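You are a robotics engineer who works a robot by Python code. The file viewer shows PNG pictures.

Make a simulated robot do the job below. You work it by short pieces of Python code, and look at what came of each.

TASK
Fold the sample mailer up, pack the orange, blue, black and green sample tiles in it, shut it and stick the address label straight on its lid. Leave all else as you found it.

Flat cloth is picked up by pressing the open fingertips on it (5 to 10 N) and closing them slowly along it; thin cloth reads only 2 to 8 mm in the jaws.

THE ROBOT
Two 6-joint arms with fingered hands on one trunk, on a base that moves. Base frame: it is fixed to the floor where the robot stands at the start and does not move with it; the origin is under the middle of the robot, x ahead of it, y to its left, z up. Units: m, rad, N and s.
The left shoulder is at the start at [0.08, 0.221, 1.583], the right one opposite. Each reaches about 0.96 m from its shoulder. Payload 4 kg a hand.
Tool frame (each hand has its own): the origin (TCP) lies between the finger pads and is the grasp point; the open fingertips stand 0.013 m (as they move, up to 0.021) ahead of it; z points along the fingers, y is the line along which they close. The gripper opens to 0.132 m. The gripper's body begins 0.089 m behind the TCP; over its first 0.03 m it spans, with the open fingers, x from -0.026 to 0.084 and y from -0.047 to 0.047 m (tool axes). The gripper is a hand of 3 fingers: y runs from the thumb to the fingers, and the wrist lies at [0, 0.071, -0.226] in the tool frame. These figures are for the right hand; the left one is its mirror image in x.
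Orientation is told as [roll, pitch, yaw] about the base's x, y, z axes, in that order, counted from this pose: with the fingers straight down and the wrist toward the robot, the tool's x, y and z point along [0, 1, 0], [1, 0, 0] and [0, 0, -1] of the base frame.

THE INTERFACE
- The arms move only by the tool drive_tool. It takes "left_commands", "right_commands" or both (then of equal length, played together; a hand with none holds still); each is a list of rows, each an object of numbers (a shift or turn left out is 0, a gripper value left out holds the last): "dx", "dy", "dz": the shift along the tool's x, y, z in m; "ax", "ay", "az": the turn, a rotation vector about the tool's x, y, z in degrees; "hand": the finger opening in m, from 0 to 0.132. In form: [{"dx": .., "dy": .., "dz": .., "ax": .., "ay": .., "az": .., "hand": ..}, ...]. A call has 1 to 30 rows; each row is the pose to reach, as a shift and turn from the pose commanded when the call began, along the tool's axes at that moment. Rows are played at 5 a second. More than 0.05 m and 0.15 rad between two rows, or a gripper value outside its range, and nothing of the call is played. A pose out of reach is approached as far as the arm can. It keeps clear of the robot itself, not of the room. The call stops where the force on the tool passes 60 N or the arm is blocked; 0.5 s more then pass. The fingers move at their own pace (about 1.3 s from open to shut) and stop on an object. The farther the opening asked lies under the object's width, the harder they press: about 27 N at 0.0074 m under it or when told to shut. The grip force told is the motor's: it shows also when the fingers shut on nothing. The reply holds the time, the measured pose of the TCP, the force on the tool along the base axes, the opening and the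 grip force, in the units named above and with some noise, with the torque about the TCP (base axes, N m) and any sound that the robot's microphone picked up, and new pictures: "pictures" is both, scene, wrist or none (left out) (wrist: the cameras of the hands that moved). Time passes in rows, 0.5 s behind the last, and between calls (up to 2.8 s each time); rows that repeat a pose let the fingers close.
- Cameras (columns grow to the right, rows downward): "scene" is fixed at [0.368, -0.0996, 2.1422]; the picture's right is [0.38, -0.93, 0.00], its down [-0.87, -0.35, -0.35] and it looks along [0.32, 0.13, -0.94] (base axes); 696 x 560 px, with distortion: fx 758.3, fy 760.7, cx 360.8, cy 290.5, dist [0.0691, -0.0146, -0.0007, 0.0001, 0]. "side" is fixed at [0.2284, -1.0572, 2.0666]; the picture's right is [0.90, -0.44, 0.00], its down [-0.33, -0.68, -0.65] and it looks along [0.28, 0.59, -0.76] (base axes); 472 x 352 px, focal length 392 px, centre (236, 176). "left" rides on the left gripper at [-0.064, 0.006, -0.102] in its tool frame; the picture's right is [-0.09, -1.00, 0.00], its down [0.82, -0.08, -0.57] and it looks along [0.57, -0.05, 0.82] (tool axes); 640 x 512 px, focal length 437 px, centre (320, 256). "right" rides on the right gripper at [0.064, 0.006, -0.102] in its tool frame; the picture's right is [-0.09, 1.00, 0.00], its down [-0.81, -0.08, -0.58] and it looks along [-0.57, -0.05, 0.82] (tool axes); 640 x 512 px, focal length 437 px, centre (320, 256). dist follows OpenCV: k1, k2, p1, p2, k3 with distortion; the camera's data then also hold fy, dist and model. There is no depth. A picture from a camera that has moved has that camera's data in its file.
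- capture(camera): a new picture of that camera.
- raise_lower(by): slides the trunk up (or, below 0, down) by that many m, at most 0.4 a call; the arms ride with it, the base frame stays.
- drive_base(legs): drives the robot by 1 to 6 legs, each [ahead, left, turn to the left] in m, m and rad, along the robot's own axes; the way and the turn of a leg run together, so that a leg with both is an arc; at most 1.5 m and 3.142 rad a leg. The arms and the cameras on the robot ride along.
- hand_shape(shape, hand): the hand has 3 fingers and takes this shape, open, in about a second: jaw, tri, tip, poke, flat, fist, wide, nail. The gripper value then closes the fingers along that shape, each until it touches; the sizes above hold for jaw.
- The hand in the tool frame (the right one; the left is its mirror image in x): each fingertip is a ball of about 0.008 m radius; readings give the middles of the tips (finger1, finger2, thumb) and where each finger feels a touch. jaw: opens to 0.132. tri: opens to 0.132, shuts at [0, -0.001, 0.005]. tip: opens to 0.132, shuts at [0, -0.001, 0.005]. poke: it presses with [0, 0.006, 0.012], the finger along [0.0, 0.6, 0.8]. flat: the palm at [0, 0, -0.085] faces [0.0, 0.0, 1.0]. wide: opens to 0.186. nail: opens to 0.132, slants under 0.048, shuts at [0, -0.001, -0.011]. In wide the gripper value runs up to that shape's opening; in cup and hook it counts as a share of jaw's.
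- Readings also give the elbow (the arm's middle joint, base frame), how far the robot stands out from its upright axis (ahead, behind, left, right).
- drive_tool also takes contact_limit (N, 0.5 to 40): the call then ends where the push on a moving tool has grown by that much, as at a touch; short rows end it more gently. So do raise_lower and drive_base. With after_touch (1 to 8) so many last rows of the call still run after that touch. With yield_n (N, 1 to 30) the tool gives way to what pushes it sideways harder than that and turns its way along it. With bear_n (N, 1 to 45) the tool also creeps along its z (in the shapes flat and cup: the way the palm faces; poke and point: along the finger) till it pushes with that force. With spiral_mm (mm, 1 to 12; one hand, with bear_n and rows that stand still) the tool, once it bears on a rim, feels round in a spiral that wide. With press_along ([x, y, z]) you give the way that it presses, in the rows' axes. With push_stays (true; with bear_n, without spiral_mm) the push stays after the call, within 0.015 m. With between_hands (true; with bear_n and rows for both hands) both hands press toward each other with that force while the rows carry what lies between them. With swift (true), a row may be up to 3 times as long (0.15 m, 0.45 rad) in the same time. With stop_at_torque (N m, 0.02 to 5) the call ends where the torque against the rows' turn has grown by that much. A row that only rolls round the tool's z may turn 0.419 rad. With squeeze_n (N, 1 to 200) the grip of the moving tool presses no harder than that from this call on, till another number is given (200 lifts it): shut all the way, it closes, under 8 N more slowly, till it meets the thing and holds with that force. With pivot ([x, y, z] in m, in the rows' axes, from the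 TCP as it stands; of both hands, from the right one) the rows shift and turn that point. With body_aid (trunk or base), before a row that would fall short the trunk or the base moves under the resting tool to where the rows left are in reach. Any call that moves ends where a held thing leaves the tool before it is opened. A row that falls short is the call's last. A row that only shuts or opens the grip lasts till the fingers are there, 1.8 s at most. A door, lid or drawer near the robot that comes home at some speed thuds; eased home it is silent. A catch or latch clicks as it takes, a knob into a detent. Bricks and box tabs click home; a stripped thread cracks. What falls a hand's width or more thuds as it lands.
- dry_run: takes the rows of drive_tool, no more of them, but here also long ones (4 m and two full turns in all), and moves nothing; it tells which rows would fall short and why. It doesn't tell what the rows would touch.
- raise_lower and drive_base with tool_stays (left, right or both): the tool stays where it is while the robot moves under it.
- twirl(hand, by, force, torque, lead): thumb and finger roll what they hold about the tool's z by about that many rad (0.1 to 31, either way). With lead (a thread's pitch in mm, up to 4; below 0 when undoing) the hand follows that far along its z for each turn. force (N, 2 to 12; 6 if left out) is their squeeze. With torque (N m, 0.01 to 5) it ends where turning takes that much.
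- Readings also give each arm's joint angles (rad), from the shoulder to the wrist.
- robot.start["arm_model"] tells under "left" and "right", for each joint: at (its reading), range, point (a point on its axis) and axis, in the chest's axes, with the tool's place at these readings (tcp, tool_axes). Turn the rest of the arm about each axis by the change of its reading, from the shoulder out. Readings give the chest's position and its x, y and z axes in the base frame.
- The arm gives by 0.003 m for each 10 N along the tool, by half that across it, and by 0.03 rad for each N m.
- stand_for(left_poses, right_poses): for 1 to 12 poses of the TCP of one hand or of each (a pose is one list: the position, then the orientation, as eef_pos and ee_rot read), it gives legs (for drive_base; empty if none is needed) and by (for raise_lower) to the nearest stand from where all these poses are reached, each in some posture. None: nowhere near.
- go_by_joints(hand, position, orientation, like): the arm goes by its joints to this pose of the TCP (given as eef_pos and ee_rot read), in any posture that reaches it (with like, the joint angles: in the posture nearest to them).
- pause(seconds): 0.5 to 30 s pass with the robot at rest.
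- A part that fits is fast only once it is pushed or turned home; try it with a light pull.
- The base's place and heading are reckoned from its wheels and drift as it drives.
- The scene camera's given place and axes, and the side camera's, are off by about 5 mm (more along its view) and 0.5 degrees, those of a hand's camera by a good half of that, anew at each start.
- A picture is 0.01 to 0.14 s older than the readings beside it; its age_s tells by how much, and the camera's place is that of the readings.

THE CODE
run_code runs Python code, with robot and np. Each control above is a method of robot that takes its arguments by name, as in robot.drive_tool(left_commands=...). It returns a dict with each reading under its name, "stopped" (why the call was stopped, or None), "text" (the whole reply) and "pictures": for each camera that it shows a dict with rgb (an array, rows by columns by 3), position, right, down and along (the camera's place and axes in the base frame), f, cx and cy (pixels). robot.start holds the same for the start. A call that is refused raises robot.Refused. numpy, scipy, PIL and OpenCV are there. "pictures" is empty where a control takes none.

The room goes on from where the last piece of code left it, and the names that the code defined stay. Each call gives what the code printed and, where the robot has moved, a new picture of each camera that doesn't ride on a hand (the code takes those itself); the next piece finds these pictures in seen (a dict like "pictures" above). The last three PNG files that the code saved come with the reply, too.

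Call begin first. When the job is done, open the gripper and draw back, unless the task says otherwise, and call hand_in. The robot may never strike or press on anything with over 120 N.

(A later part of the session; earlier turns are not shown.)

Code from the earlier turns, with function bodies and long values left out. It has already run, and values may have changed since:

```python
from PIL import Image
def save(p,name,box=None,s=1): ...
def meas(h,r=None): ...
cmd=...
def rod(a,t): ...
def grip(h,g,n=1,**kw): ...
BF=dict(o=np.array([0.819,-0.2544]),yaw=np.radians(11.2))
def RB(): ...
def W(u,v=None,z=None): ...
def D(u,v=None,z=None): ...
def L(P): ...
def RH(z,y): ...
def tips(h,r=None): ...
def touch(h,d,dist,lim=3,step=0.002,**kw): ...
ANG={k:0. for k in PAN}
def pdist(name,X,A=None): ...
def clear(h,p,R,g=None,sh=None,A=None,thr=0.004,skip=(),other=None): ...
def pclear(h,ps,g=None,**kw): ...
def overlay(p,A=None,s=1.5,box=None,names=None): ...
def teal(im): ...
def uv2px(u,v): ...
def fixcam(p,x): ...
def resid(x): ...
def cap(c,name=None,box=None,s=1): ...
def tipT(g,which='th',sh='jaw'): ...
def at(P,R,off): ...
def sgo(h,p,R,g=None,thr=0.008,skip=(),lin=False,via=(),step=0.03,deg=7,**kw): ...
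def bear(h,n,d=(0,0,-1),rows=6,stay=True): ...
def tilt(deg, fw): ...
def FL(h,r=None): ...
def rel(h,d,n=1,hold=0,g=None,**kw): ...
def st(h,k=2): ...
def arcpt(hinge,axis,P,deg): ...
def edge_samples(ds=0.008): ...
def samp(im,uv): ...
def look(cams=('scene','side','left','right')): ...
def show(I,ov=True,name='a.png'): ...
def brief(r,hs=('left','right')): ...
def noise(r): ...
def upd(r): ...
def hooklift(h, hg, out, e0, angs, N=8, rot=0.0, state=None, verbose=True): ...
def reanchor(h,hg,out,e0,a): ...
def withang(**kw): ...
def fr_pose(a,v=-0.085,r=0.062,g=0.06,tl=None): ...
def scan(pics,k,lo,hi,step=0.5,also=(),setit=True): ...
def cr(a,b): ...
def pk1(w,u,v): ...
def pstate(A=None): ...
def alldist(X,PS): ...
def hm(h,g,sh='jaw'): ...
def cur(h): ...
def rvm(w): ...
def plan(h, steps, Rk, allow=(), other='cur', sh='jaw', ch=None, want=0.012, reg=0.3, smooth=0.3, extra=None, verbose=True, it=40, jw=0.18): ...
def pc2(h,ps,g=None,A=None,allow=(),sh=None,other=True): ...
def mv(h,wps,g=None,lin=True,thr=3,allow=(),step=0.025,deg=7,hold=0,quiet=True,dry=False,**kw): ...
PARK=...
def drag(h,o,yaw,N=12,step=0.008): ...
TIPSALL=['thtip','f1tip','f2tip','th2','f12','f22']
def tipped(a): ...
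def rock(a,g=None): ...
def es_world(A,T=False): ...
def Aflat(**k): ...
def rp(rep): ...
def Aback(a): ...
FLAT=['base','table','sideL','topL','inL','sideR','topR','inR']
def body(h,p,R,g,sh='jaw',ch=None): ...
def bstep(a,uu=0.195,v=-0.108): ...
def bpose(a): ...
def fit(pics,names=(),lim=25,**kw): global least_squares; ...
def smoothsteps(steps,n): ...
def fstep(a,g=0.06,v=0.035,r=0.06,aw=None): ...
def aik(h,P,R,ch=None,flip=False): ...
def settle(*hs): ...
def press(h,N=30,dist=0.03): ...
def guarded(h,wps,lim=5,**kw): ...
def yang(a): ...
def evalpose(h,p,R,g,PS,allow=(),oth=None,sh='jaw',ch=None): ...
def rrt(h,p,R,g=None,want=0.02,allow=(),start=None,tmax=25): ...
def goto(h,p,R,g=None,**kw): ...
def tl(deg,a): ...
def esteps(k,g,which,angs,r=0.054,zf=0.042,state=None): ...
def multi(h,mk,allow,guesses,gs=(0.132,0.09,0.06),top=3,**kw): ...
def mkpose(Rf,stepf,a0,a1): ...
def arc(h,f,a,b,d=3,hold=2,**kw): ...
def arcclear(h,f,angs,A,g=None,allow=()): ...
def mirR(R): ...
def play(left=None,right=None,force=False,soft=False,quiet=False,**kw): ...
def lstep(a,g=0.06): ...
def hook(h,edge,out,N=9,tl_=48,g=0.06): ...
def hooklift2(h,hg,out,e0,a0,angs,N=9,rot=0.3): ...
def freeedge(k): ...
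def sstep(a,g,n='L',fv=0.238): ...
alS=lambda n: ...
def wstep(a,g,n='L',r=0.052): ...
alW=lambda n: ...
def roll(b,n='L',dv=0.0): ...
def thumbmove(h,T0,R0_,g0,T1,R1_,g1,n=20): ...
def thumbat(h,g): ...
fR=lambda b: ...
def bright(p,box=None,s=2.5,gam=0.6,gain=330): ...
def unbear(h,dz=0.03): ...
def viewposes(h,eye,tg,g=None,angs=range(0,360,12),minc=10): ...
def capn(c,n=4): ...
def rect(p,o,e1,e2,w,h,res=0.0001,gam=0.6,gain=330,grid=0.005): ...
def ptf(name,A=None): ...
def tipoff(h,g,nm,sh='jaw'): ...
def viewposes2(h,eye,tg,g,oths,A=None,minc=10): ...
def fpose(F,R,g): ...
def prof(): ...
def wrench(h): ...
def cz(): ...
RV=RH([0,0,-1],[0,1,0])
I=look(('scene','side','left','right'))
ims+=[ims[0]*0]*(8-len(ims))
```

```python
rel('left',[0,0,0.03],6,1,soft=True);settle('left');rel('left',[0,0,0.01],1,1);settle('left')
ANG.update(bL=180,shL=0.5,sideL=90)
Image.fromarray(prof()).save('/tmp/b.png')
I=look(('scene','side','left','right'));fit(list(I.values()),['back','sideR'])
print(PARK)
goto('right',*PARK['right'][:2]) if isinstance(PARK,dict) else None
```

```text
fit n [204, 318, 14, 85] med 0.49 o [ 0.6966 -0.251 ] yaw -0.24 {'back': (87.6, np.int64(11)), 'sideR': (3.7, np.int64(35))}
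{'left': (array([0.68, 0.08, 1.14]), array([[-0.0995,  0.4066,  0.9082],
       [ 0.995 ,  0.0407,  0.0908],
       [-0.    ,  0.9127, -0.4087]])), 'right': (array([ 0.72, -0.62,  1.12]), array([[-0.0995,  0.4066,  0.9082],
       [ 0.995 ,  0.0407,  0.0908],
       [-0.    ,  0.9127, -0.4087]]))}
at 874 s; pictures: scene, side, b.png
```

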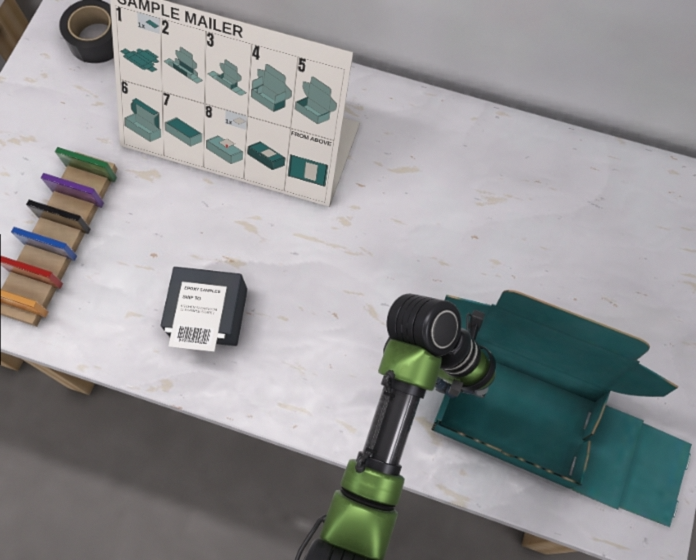

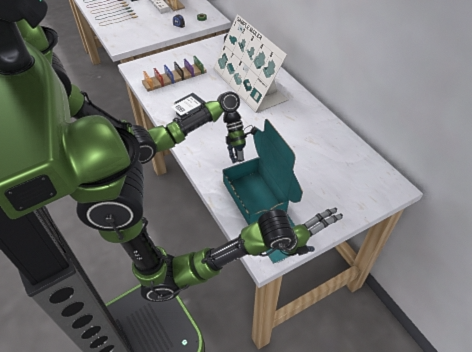

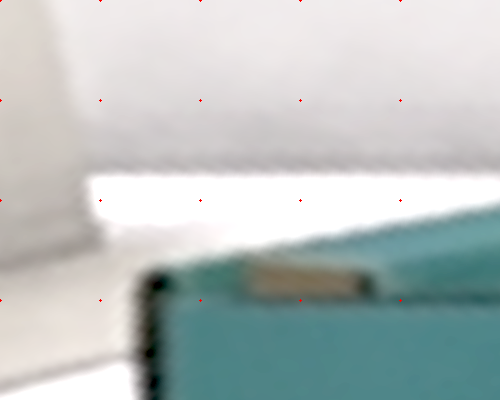

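```python
WL=[(('sideL','inL','topL','efL','ebL'),None,0.05)]
grip('left',0.04,2,quiet=True);settle('left')
mv('left',[(W(-0.02,0.1175,0.10),RV),(W(-0.02,0.1175,0.045),RV)],allow=WL,hold=1);settle('left')
grip('left',0.0,3,quiet=True,squeeze_n=15);st('left');settle('left')
def slidebox(h,o1,yaw1,n=12,**kw):
    p,R=cmd[h];o0=BF['o'].copy();y0=BF['yaw'];pl=L(p);ps=[]
    for t in np.linspace(0,1,n+1)[1:]:
        t=0.5-0.5*np.cos(np.pi*t);o=o0+(np.array(o1)-o0)*t;Q=rod([0,0,1],(yaw1-y0)*t)
        ps.append((np.r_[o,p[2]]+Q@(p-np.r_[o0,p[2]]),Q@R))
    play(**{h:ps+[ps[-1]]},quiet=True,**kw);BF['o']=np.array(o1,float);BF['yaw']=yaw1
slidebox('left',(0.7125,-0.232),np.radians(10));st('left')
grip('left',0.04,2,quiet=True,squeeze_n=200);settle('left');rel('left',[0,0,0.07],3,1);settle('left')
I=look(('scene','side','left'));fit(list(I.values()),['back','sideR']);show(I,name='/tmp/a.png')
```

```text
tip [-0.0204  0.1042  0.0424] F [ 0.  -0.1  0.2] touch [[-0.0086, 0.1211, 0.0406], [-0.0308, 0.1214, 0.0396], [-0.0204, 0.1115, 0.0424]]  []
  tip [-0.0193  0.1047  0.0433] F [-0.8  0.   0.1] touch [[-0.0088, 0.1204, 0.0413], [-0.0307, 0.1217, 0.0416], [-0.0196, 0.112, 0.0424]]  []
fit n [168, 280, 42] med 0.47 o [ 0.7088 -0.2345] yaw 7.54 {'back': (87.6, np.int64(10)), 'sideR': (3.8, np.int64(27))}
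at 887 s; pictures: scene, side, a.png
```

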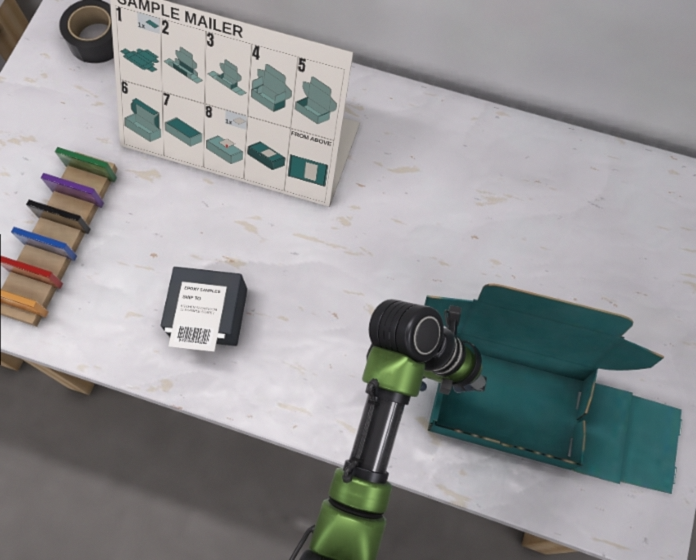

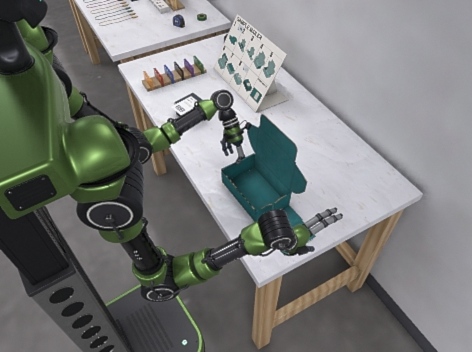

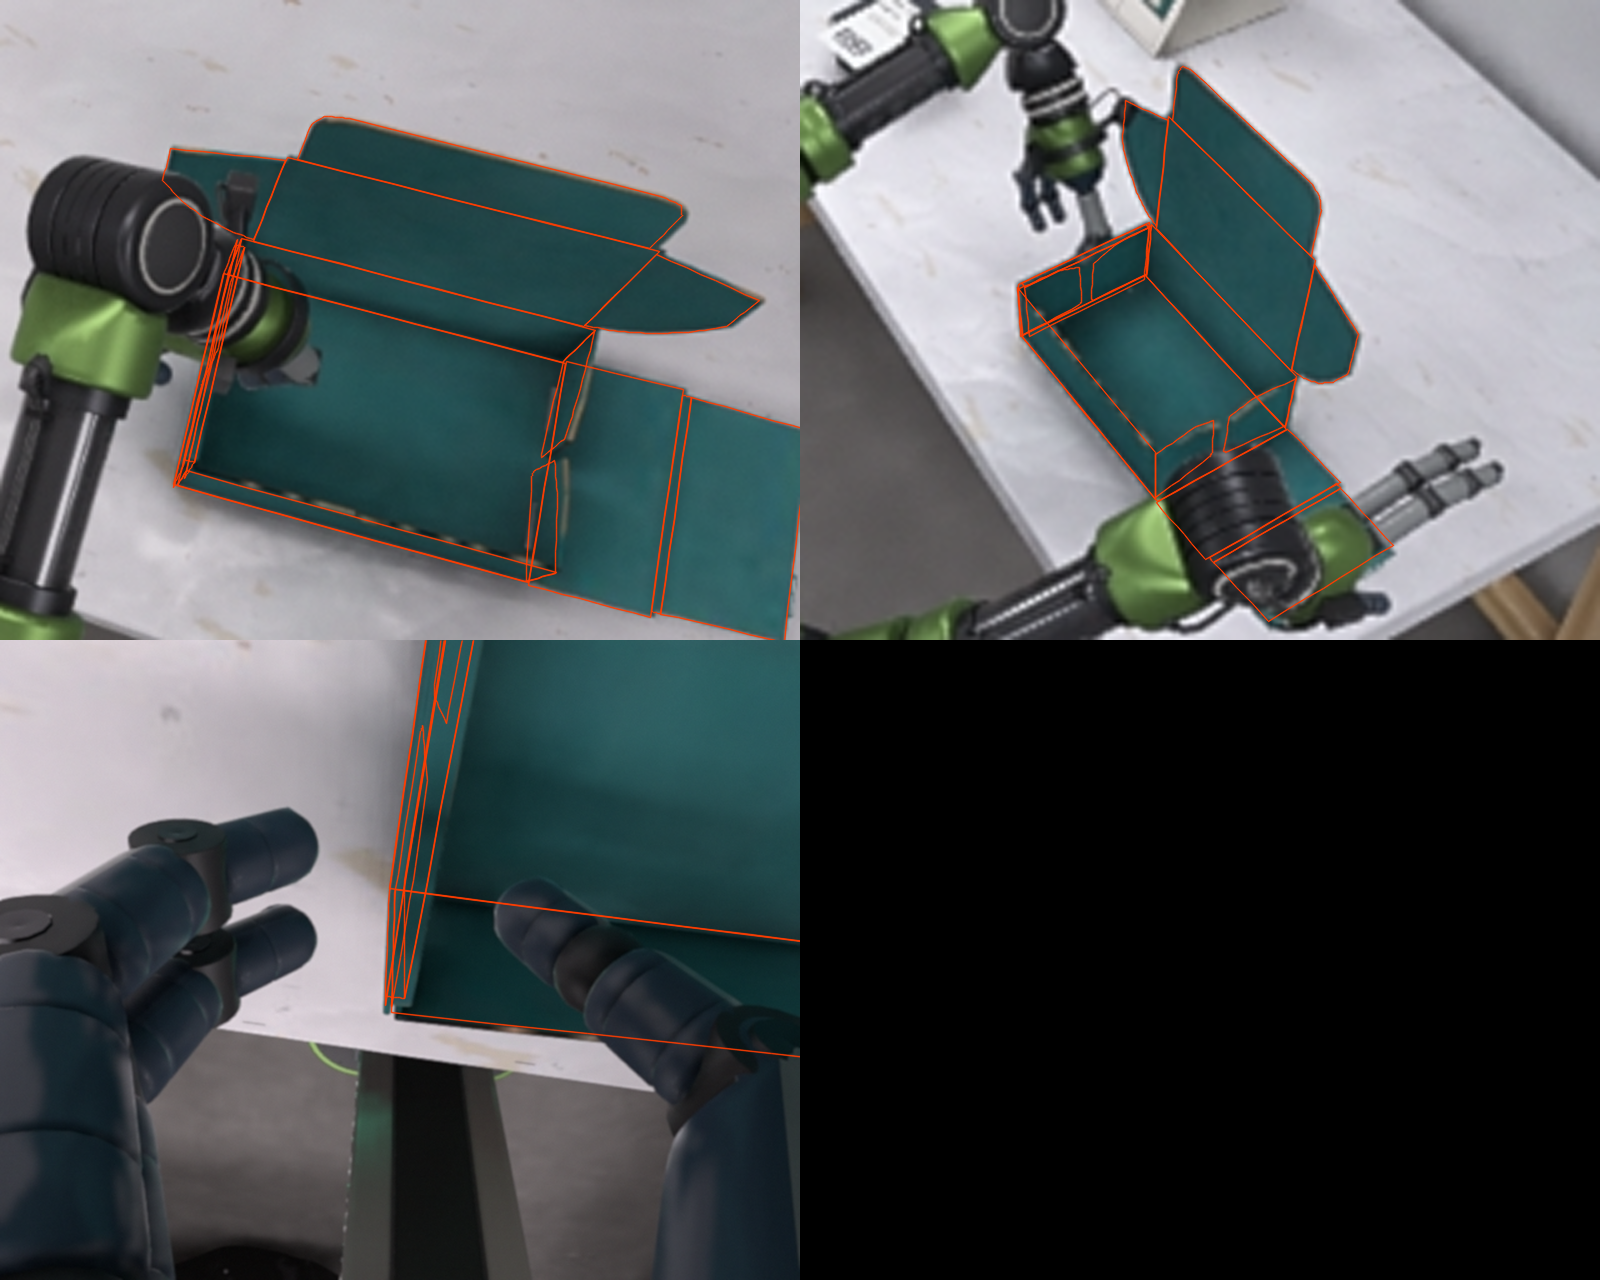

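```python
import linecache
ANG.update(sideR=0,bR=0.,front=88)
RhL=RH([0,0,-1],yang(125));phL=W(-0.005,0.042,0.0165)
print(evalpose('left',phL,RhL,0.035,pstate(),[(FLAT,TIPSALL,0.03)])[1::2])
goto('left',phL+[0,0,0.1],RhL,0.035)
mv('left',[(phL+[0,0,0.015],RhL)],step=0.015);press('left',30,0.025)
Rk=tl(48,90);eR=np.array([0,-0.2789,0.001])
goto('right',at(eR+[0,-0.016,0.034],Rk,tipT(0.06)),Rk,0.06)
I=look();fit(list(I.values()),[]);show(I,name='/tmp/a.png')
```

```text
((9.3, 'lid', 'cam'), array([1.6283, 1.5097, 1.0453, 1.0229, 2.3377, 0.9395, 0.7548]))
  left L [-0.0055  0.0451  0.0152] F [-6.   2.4 22.2] gap 0.0334 g 3.0 q [-0.24  0.35  1.2   0.51 -1.06  2.25]
fit n [178, 249, 39] med 0.5 o [ 0.7094 -0.236 ] yaw 7.87 {}
at 907 s; pictures: scene, side, a.png
```

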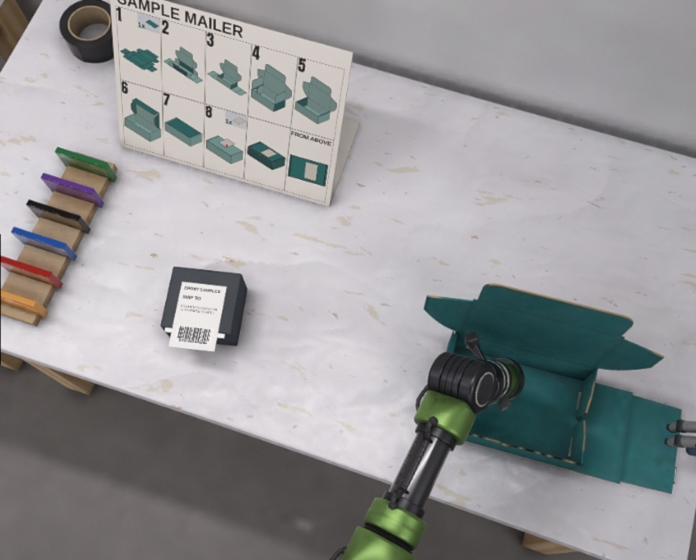

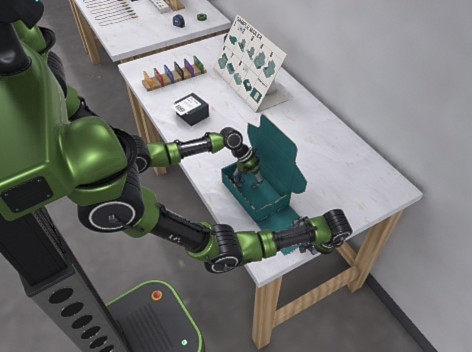

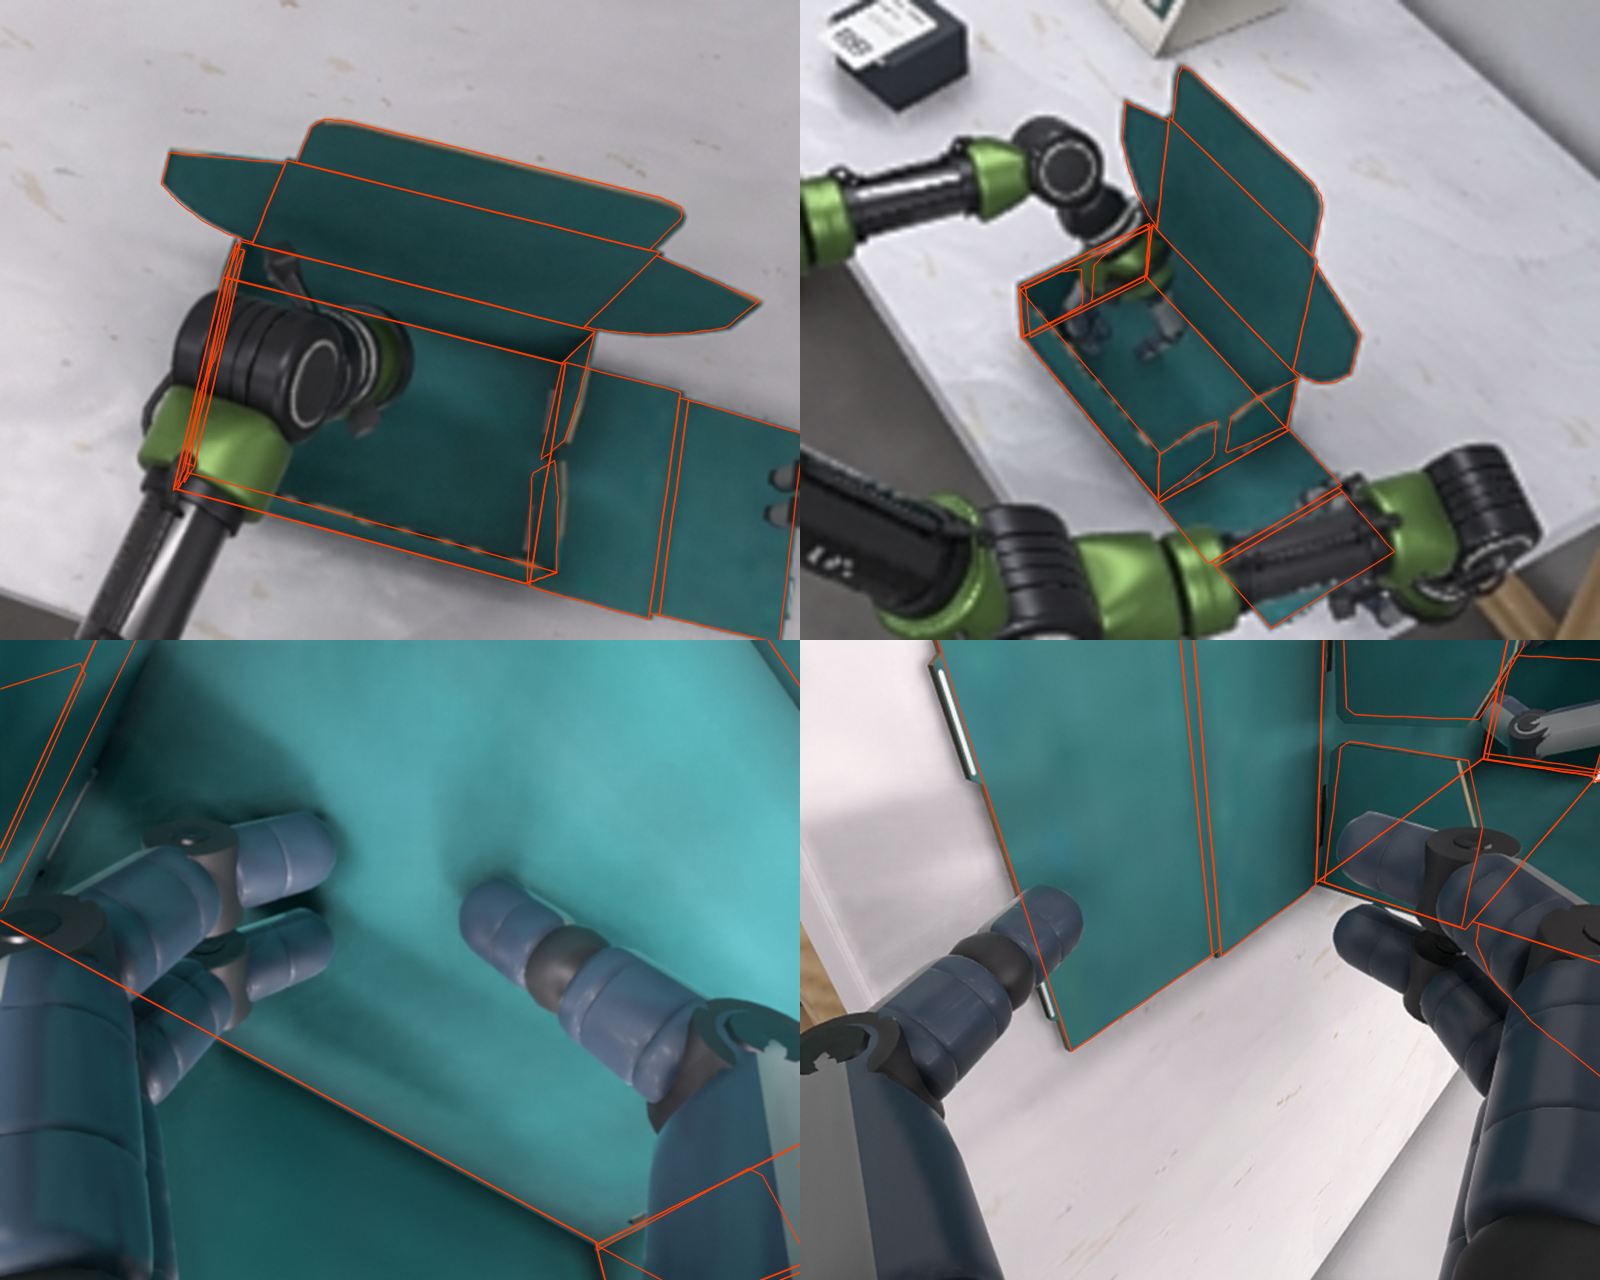

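```python
print(FL('left'))
if FL('left')[2]<26: bear('left',30)
hook('right',eR,[0,-1,0],N=8)
hgR=[0,-0.2,0.001]
ok=hooklift2('right',hgR,[0,-1,0],eR,0,[4,8,14,20,28],N=9,rot=0.0)
print(ok)
if ok: ok=hooklift2('right',hgR,[0,-1,0],eR,28,[38,48,58,68,78,88])
I=look(('scene','side','right'));ANG['bR']=88 if ok else 0;show(I,name='/tmp/a.png')
```

```text
[-8.3  3.8 31.2]
  tip [-0.0006 -0.2935  0.0095] F [-0.1  0.3  1.4] touch [None, None, [-0.0001, -0.2876, 0.0003]] stopped in row 8 (right hand): the force on the tool changed by as much as was asked; the commanded pose now lies on the row's line, as far along as the tool got []
  tip [ 0.0009 -0.2878  0.0106] F [ -0.4 -10.    5.2] touch [None, None, [0.0005, -0.2823, 0.0034]]  []
a 4 Fr 9.5 Ft 0.6 dr 0.0000 [[0.0012, -0.2816, 0.0034]]
a 8 Fr 10.9 Ft 1.2 dr 0.0001 [[0.0006, -0.2809, 0.0093]]
a 14 Fr 11.7 Ft 0.9 dr 0.0007 [[0.0018, -0.2796, 0.0217]]
a 20 Fr 8.9 Ft 1.1 dr 0.0015 [[0.0009, -0.2779, 0.0299]]
a 28 Fr 9.2 Ft 1.9 dr 0.0015 [[0.0013, -0.274, 0.0377]]
True
a 38 Fr 10.1 Ft 1.0 dr 0.0000 [[0.0002, -0.2641, 0.0512]]
a 48 Fr 9.7 Ft 1.9 dr 0.0003 [[-0.002, -0.2548, 0.062]]
a 58 Fr 8.0 Ft 1.1 dr 0.0006 [[0.0013, -0.2423, 0.0711]]
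a 68 Fr 6.2 Ft 1.7 dr 0.0003 [[-0.0008, -0.2283, 0.077]]
a 78 Fr 5.5 Ft 0.7 dr -0.0006 [[-0.0002, -0.2152, 0.0797]]
a 88 Fr 6.0 Ft 1.2 dr -0.0016 [[-0.001, -0.203, 0.079]]
at 931 s; pictures: scene, side, a.png
```

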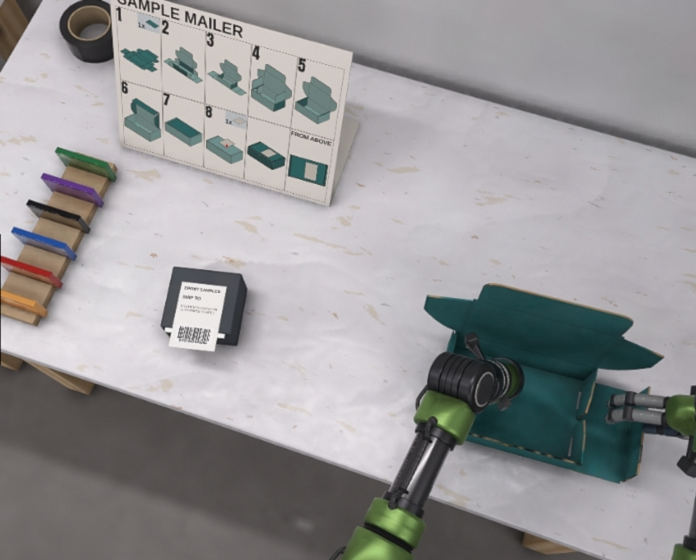

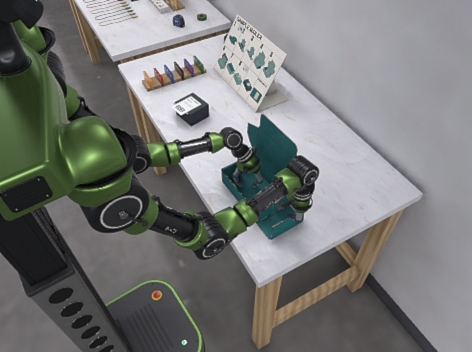

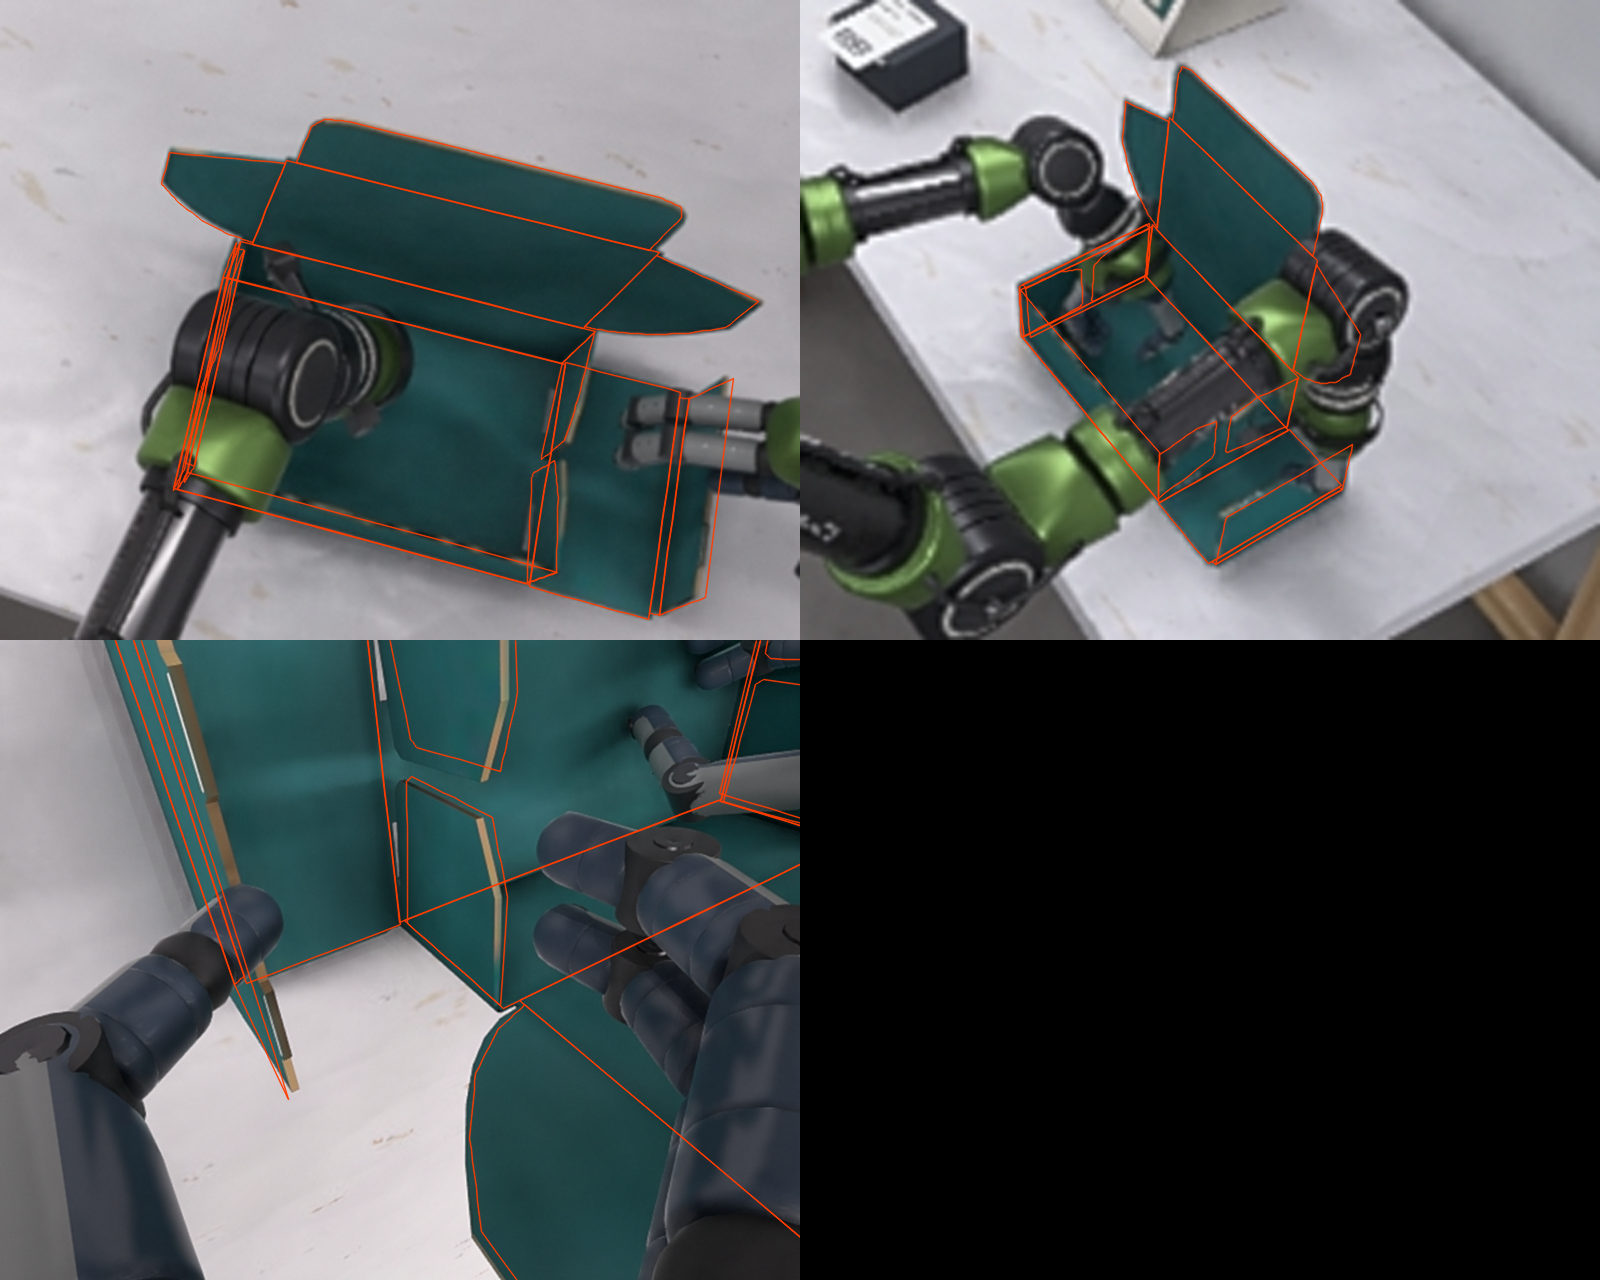

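```python
ok=hooklift2('right',hgR,[0,-1,0],eR,88,[78,68,60,54,48],N=4,rot=0.3)
rel('right',[0,-0.016,0.016],4,2)
ANG.update(efR=93,ebR=91)
I=look(('scene','side','right'));ANG['bR']=50;fit(list(I.values()),['bR'],search=(0.02,0.01,0.005,0.003));show(I,name='/tmp/a.png')
res=multi('right',lambda g:[sstep(a,g,'R') for a in np.linspace(-25,70,9)],alS('R'),[[tl(70,90),tl(60,90)]],gs=(0.132,0.11),extra=lambda R,s,t:3*(R[:,2]@D(1,0,0)))
c,g,Rf,rep=res[0];rp(rep);fS=mkpose(Rf,lambda a,g=g:sstep(a,g,'R'),-25,70)
print(g,arcclear('right',fS,range(10,35,5),withang(sideR=38,bR=52),g))
```

```text
a 78 Fr 7.3 Ft -0.1 dr 0.0000 [[-0.0, -0.2162, 0.0774]]
a 68 Fr 7.7 Ft -0.2 dr 0.0010 [[-0.0009, -0.2284, 0.0743]]
a 60 Fr 4.4 Ft 0.1 dr 0.0020 [[0.0001, -0.2402, 0.0708]]
a 54 Fr 7.1 Ft -0.5 dr 0.0021 [[-0.0008, -0.2477, 0.0662]]
a 48 Fr 5.2 Ft -0.6 dr 0.0030 [[-0.0005, -0.2548, 0.0606]]
fit n [176, 244, 48] med 0.5 o [ 0.7098 -0.2351] yaw 7.74 {'bR': (47.2, np.int64(0))}
cost 0.01 g 0.110 worst (11.3, 'inR', 'th2', 2) joint (0.18, 3) [(array([ 0.  ,  0.98, -0.2 ]), array([-0.12,  0.2 ,  0.97])), (array([-0.  ,  0.97, -0.24]), array([-0.06,  0.24,  0.97]))]
cost 0.03 g 0.132 worst (10.9, 'inR', 'th2', 2) joint (0.18, 3) [(array([ 0.  ,  0.99, -0.1 ]), array([-0.23,  0.1 ,  0.97])), (array([-0.  ,  0.99, -0.12]), array([-0.12,  0.11,  0.99]))]
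[(18.4, 'table', 'thtip', 0.18, 3), (18.4, 'table', 'thtip', 0.23, 3), (11.3, 'inR', 'th2', 0.27, 3), (11.5, 'inR', 'th2', 0.42, 5), (12.3, 'inR', 'th2', 0.36, 5), (12.8, 'inR', 'th2', 0.32, 5), (13.0, 'inR', 'th2', 0.3, 5), (13.0, 'inR', 'th2', 0.29, 5), (12.7, 'inR', 'th2', 0.29, 5)]
0.11 (8.1, 'inR', 'thtip', 4)
at 939 s; pictures: scene, side, a.png
```

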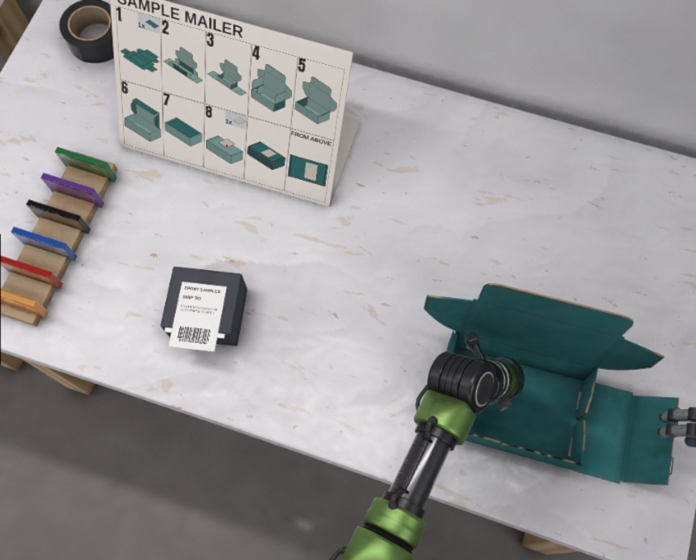

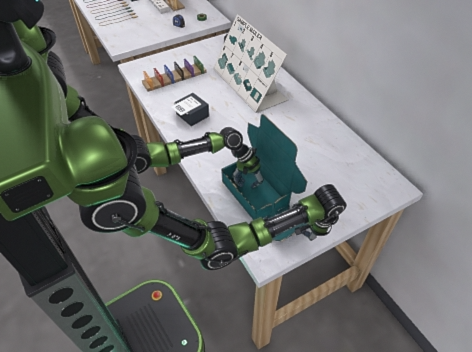

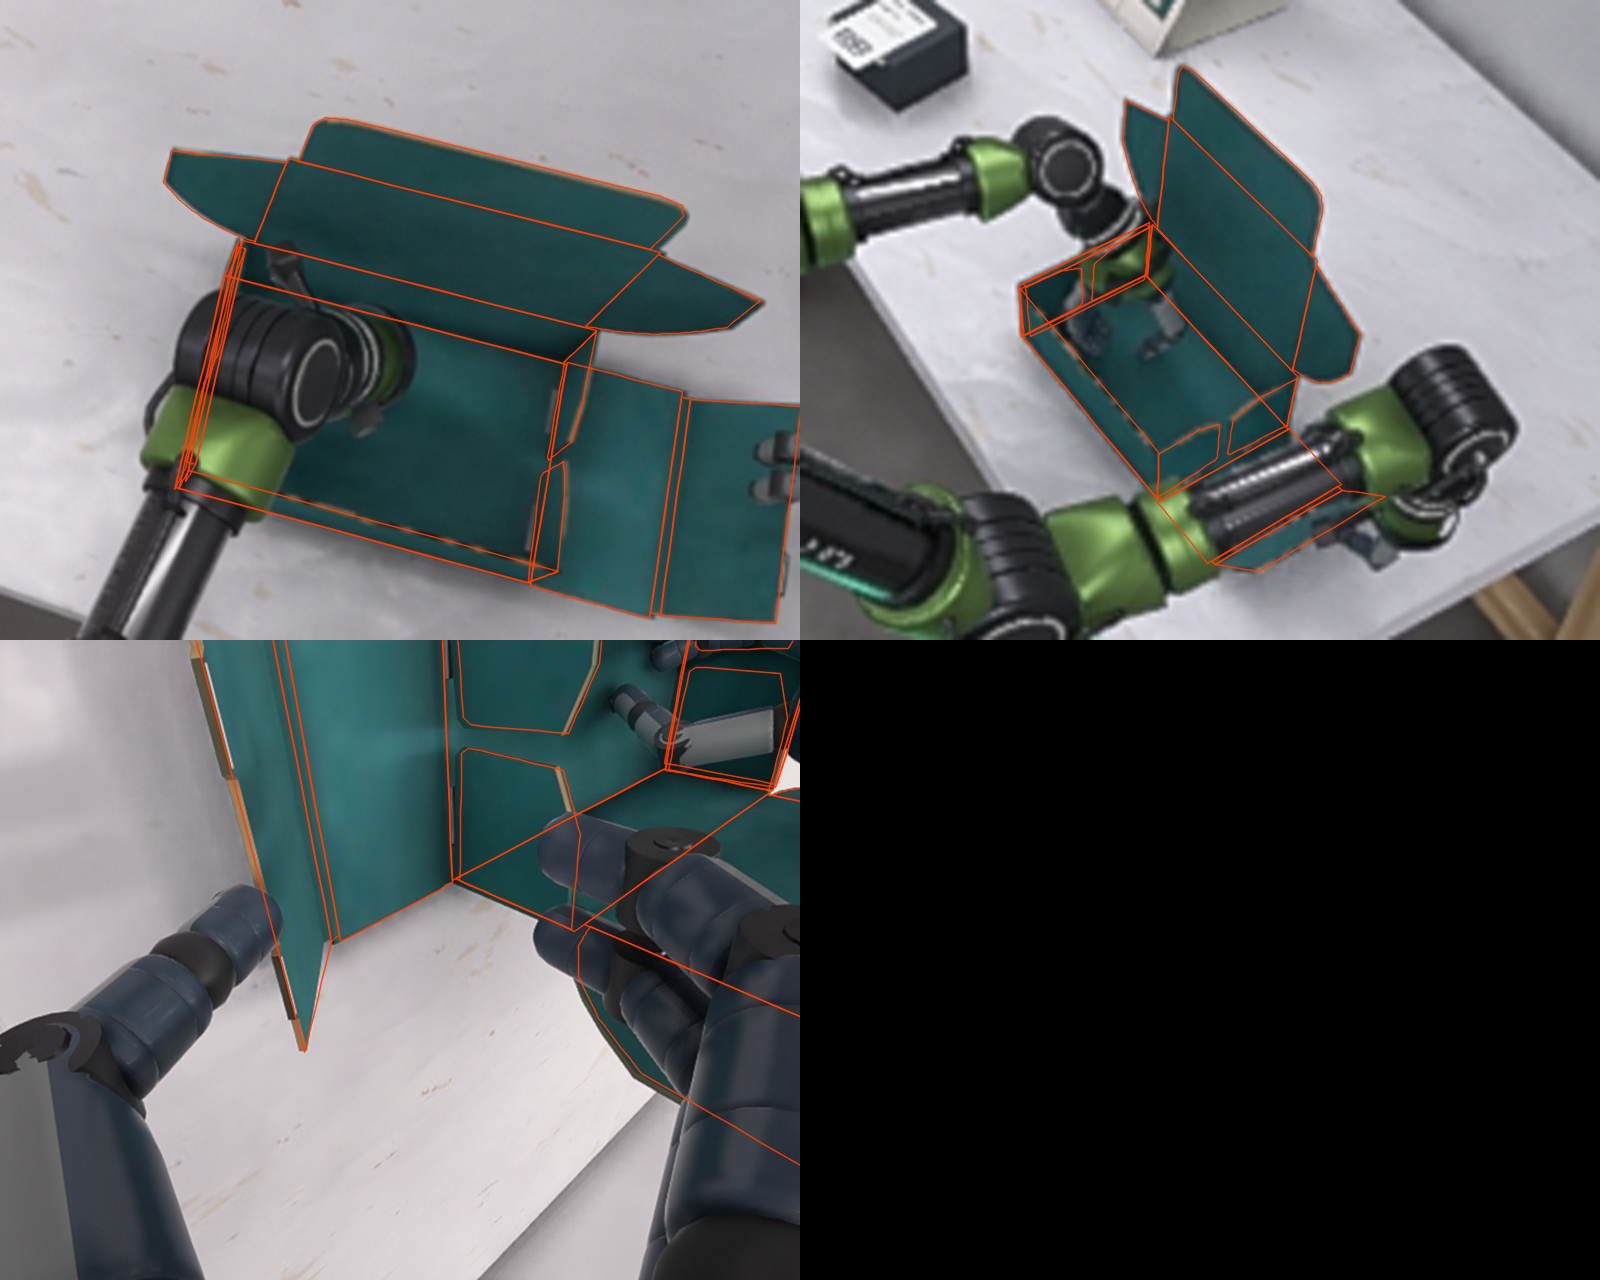

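```python
goto('right',*fS(-25),g)
arc('right',fS,-25,20,2.5);st('right');arc('right',fS,20,45,2.5);st('right');arc('right',fS,45,70,2.5);st('right')
I=look(('scene','side'));save(I['scene'],'/tmp/b.png',(400,260,696,520),2.5)
arc('right',fS,70,15,3);rel('right',[0,-0.025,-0.005],3,2);st('right')
ANG.update(sideR=30,bR=55);I=look();fit([I['scene'],I['side'],I['right']],['bR','sideR'],search=(0.02,0.012,0.006,0.003));show(I,name='/tmp/a.png')
```

```text
tip [ 0.0001 -0.2149  0.0642] F [-0.  -1.  -0.4] touch [None, None, [-0.0003, -0.2068, 0.0647]]  []
  tip [ 0.0003 -0.176   0.0994] F [-0.6 -1.5  0.8] touch [None, None, [-0.0046, -0.1698, 0.0902]]  []
  tip [-0.0018 -0.1249  0.1121] F [ 0.5 -1.4  1.3] touch [None, None, [-0.0059, -0.1207, 0.1027]]  []
  tip [-0.0012 -0.2458  0.0487] F [ 0.3 -0.4 -0.3] touch [None, None, None]  []
fit n [178, 236, 51] med 0.5 o [ 0.7094 -0.2352] yaw 7.86 {'bR': (54.6, np.int64(0)), 'sideR': (35.7, np.int64(37))}
at 959 s; pictures: scene, side, b.png, a.png
```

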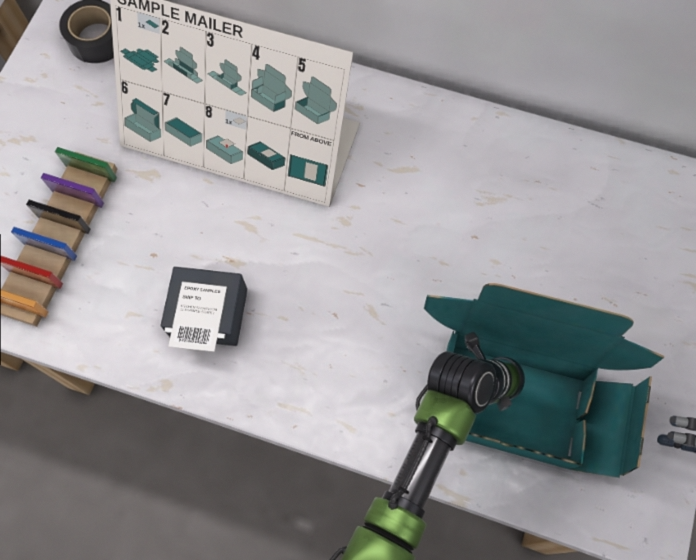

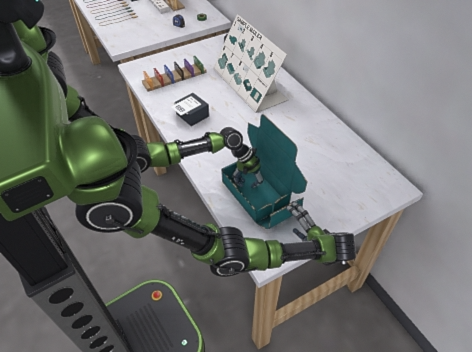

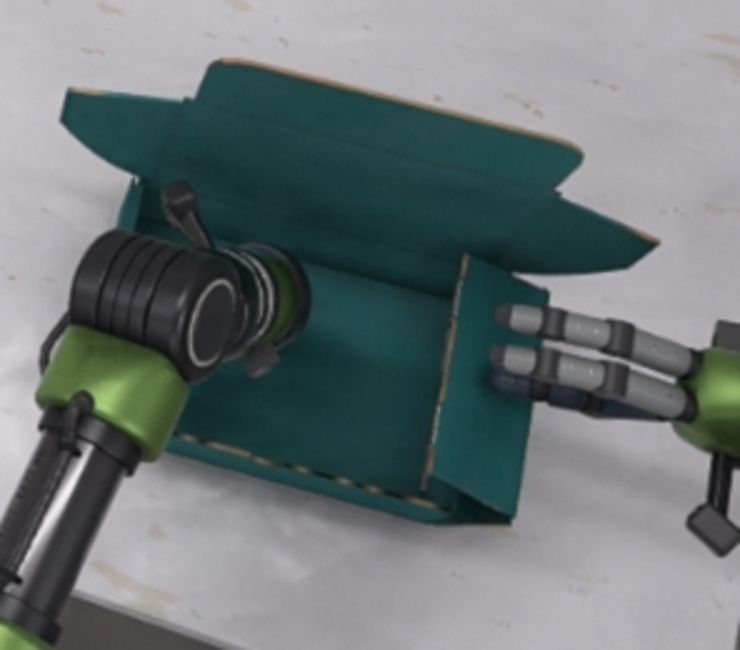

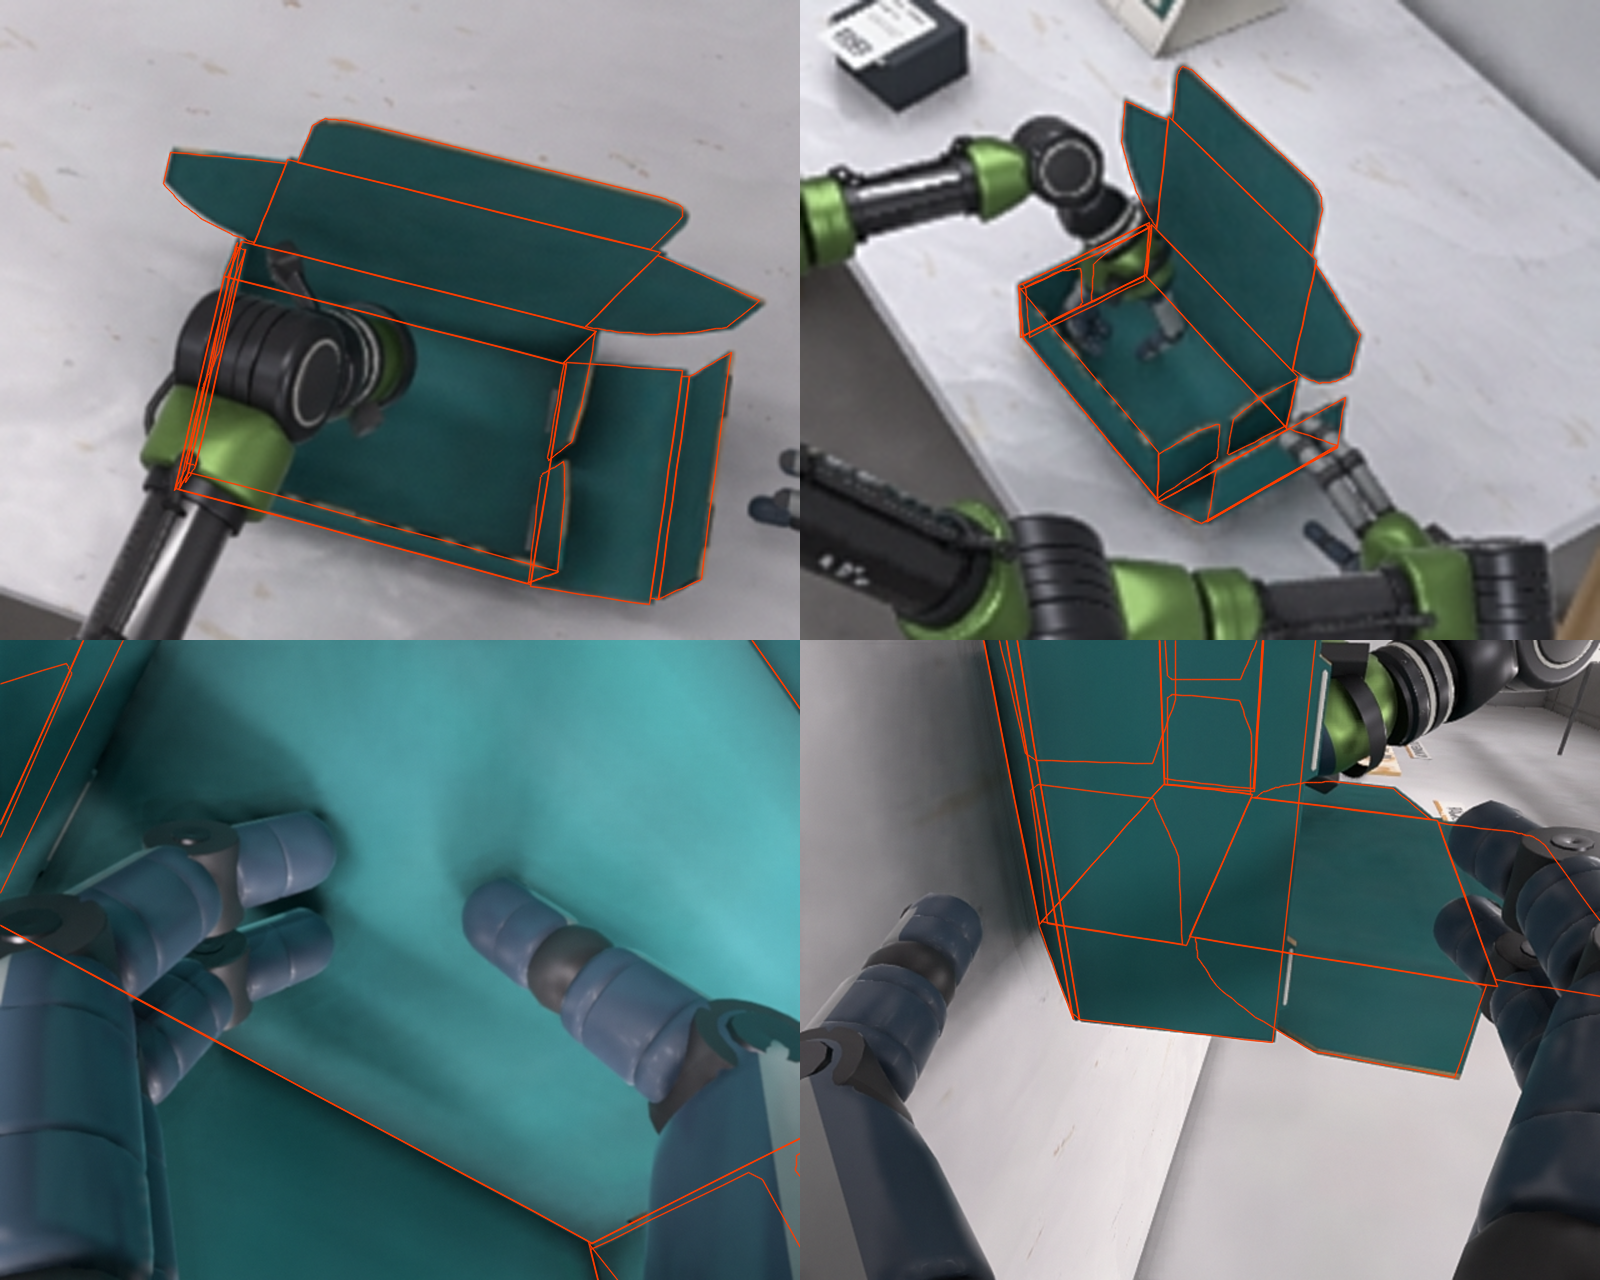

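```python
res=multi('right',lambda g:[wstep(a,g,'R') for a in np.linspace(29,90,9)],alW('R'),[[tl(78,90),tl(62,90)]],gs=(0.132,),extra=lambda R,s,t:[4*(R[:,2]@D(1,0,0)),4*(R[:,1]@D(1,0,0))*t])
c,g,RfW,rep=res[0];rp(rep)
oth=body('left',*cur('left'))[:2]
for b in(42,56,70,90,110,135,155,170,180):
    (p,R,gg),A=roll(b,'R');d,w,q,mg=evalpose('right',p,R,gg,pstate(A),[(['sideR','inR','efR','ebR','topR'],TIPSALL,0.03)],oth);print(b,round(gg,3),(R[:,2]@RB()).round(2),w,mg.min().round(2))
```

```text
cost 0.20 g 0.132 worst (9.7, 'sideR', 'th2', 1) joint (0.18, 3) [(array([0.03, 1.  , 0.03]), array([-0.19, -0.02,  0.98])), (array([-0.01,  1.  ,  0.03]), array([ 0.03, -0.03,  1.  ]))]
[(15.2, 'topR', 'th1', 0.18, 3), (9.7, 'sideR', 'th2', 0.19, 3), (10.4, 'sideR', 'th2', 0.21, 3), (11.0, 'sideR', 'th2', 0.22, 3), (11.5, 'sideR', 'th2', 0.23, 3), (12.0, 'sideR', 'th2', 0.23, 3), (12.5, 'sideR', 'th2', 0.22, 3), (12.8, 'sideR', 'th2', 0.21, 3), (13.1, 'sideR', 'th2', 0.18, 3)]
42 0.067 [ 0.    0.89 -0.45] (28.4, 'inR', 'f11') 0.42
56 0.065 [ 0.    0.82 -0.58] (27.9, 'sideR', 'th1') 0.38
70 0.063 [-0.    0.72 -0.69] (26.7, 'sideR', 'th1') 0.35
90 0.058 [-0.    0.56 -0.83] (24.3, 'sideR', 'th1') 0.31
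110 0.051 [ 0.    0.37 -0.93] (20.4, 'sideR', 'th1') 0.28
135 0.039 [ 0.    0.15 -0.99] (15.8, 'sideR', 'th1') 0.26
155 0.025 [-0.    0.03 -1.  ] (13.9, 'sideR', 'th1') 0.25
170 0.014 [-0. -0. -1.] (13.9, 'sideR', 'th1') 0.26
180 0.007 [-0.    0.03 -1.  ] (15.2, 'sideR', 'th1') 0.27
at 959 s; pictures: none, as the robot has not moved
```

```python
fW=mkpose(RfW,lambda a:wstep(a,0.132,'R'),29,90)
p,R=fW(29)
goto('right',p+D(0,-0.035,0.004),R,0.132)
mv('right',[(p,R)],step=0.008,allow=alW('R'))
arc('right',fW,29,60,2.5);st('right');arc('right',fW,60,80,2);st('right');arc('right',fW,80,89,1.5);st('right')
ANG['sideR']=89;I=look();scan([I['scene'],I['right']],'bR',40,80);show(I,name='/tmp/a.png')
```

```text
tip [-0.0007 -0.1535  0.04  ] F [ 0.4 -1.2 -2. ] touch [None, None, [-0.0005, -0.1472, 0.0436]]  []
  tip [ 0.0003 -0.1374  0.0489] F [-0.1 -2.2 -1.9] touch [None, None, [0.0007, -0.1293, 0.0494]]  []
  tip [ 0.0007 -0.131   0.0507] F [-0.3 -3.6 -1.1] touch [None, None, [0.001, -0.1244, 0.0509]]  []
scan bR 55.0 [(53.0, 0.16), (55.0, 0.18)]
at 970 s; pictures: scene, side, a.png
```

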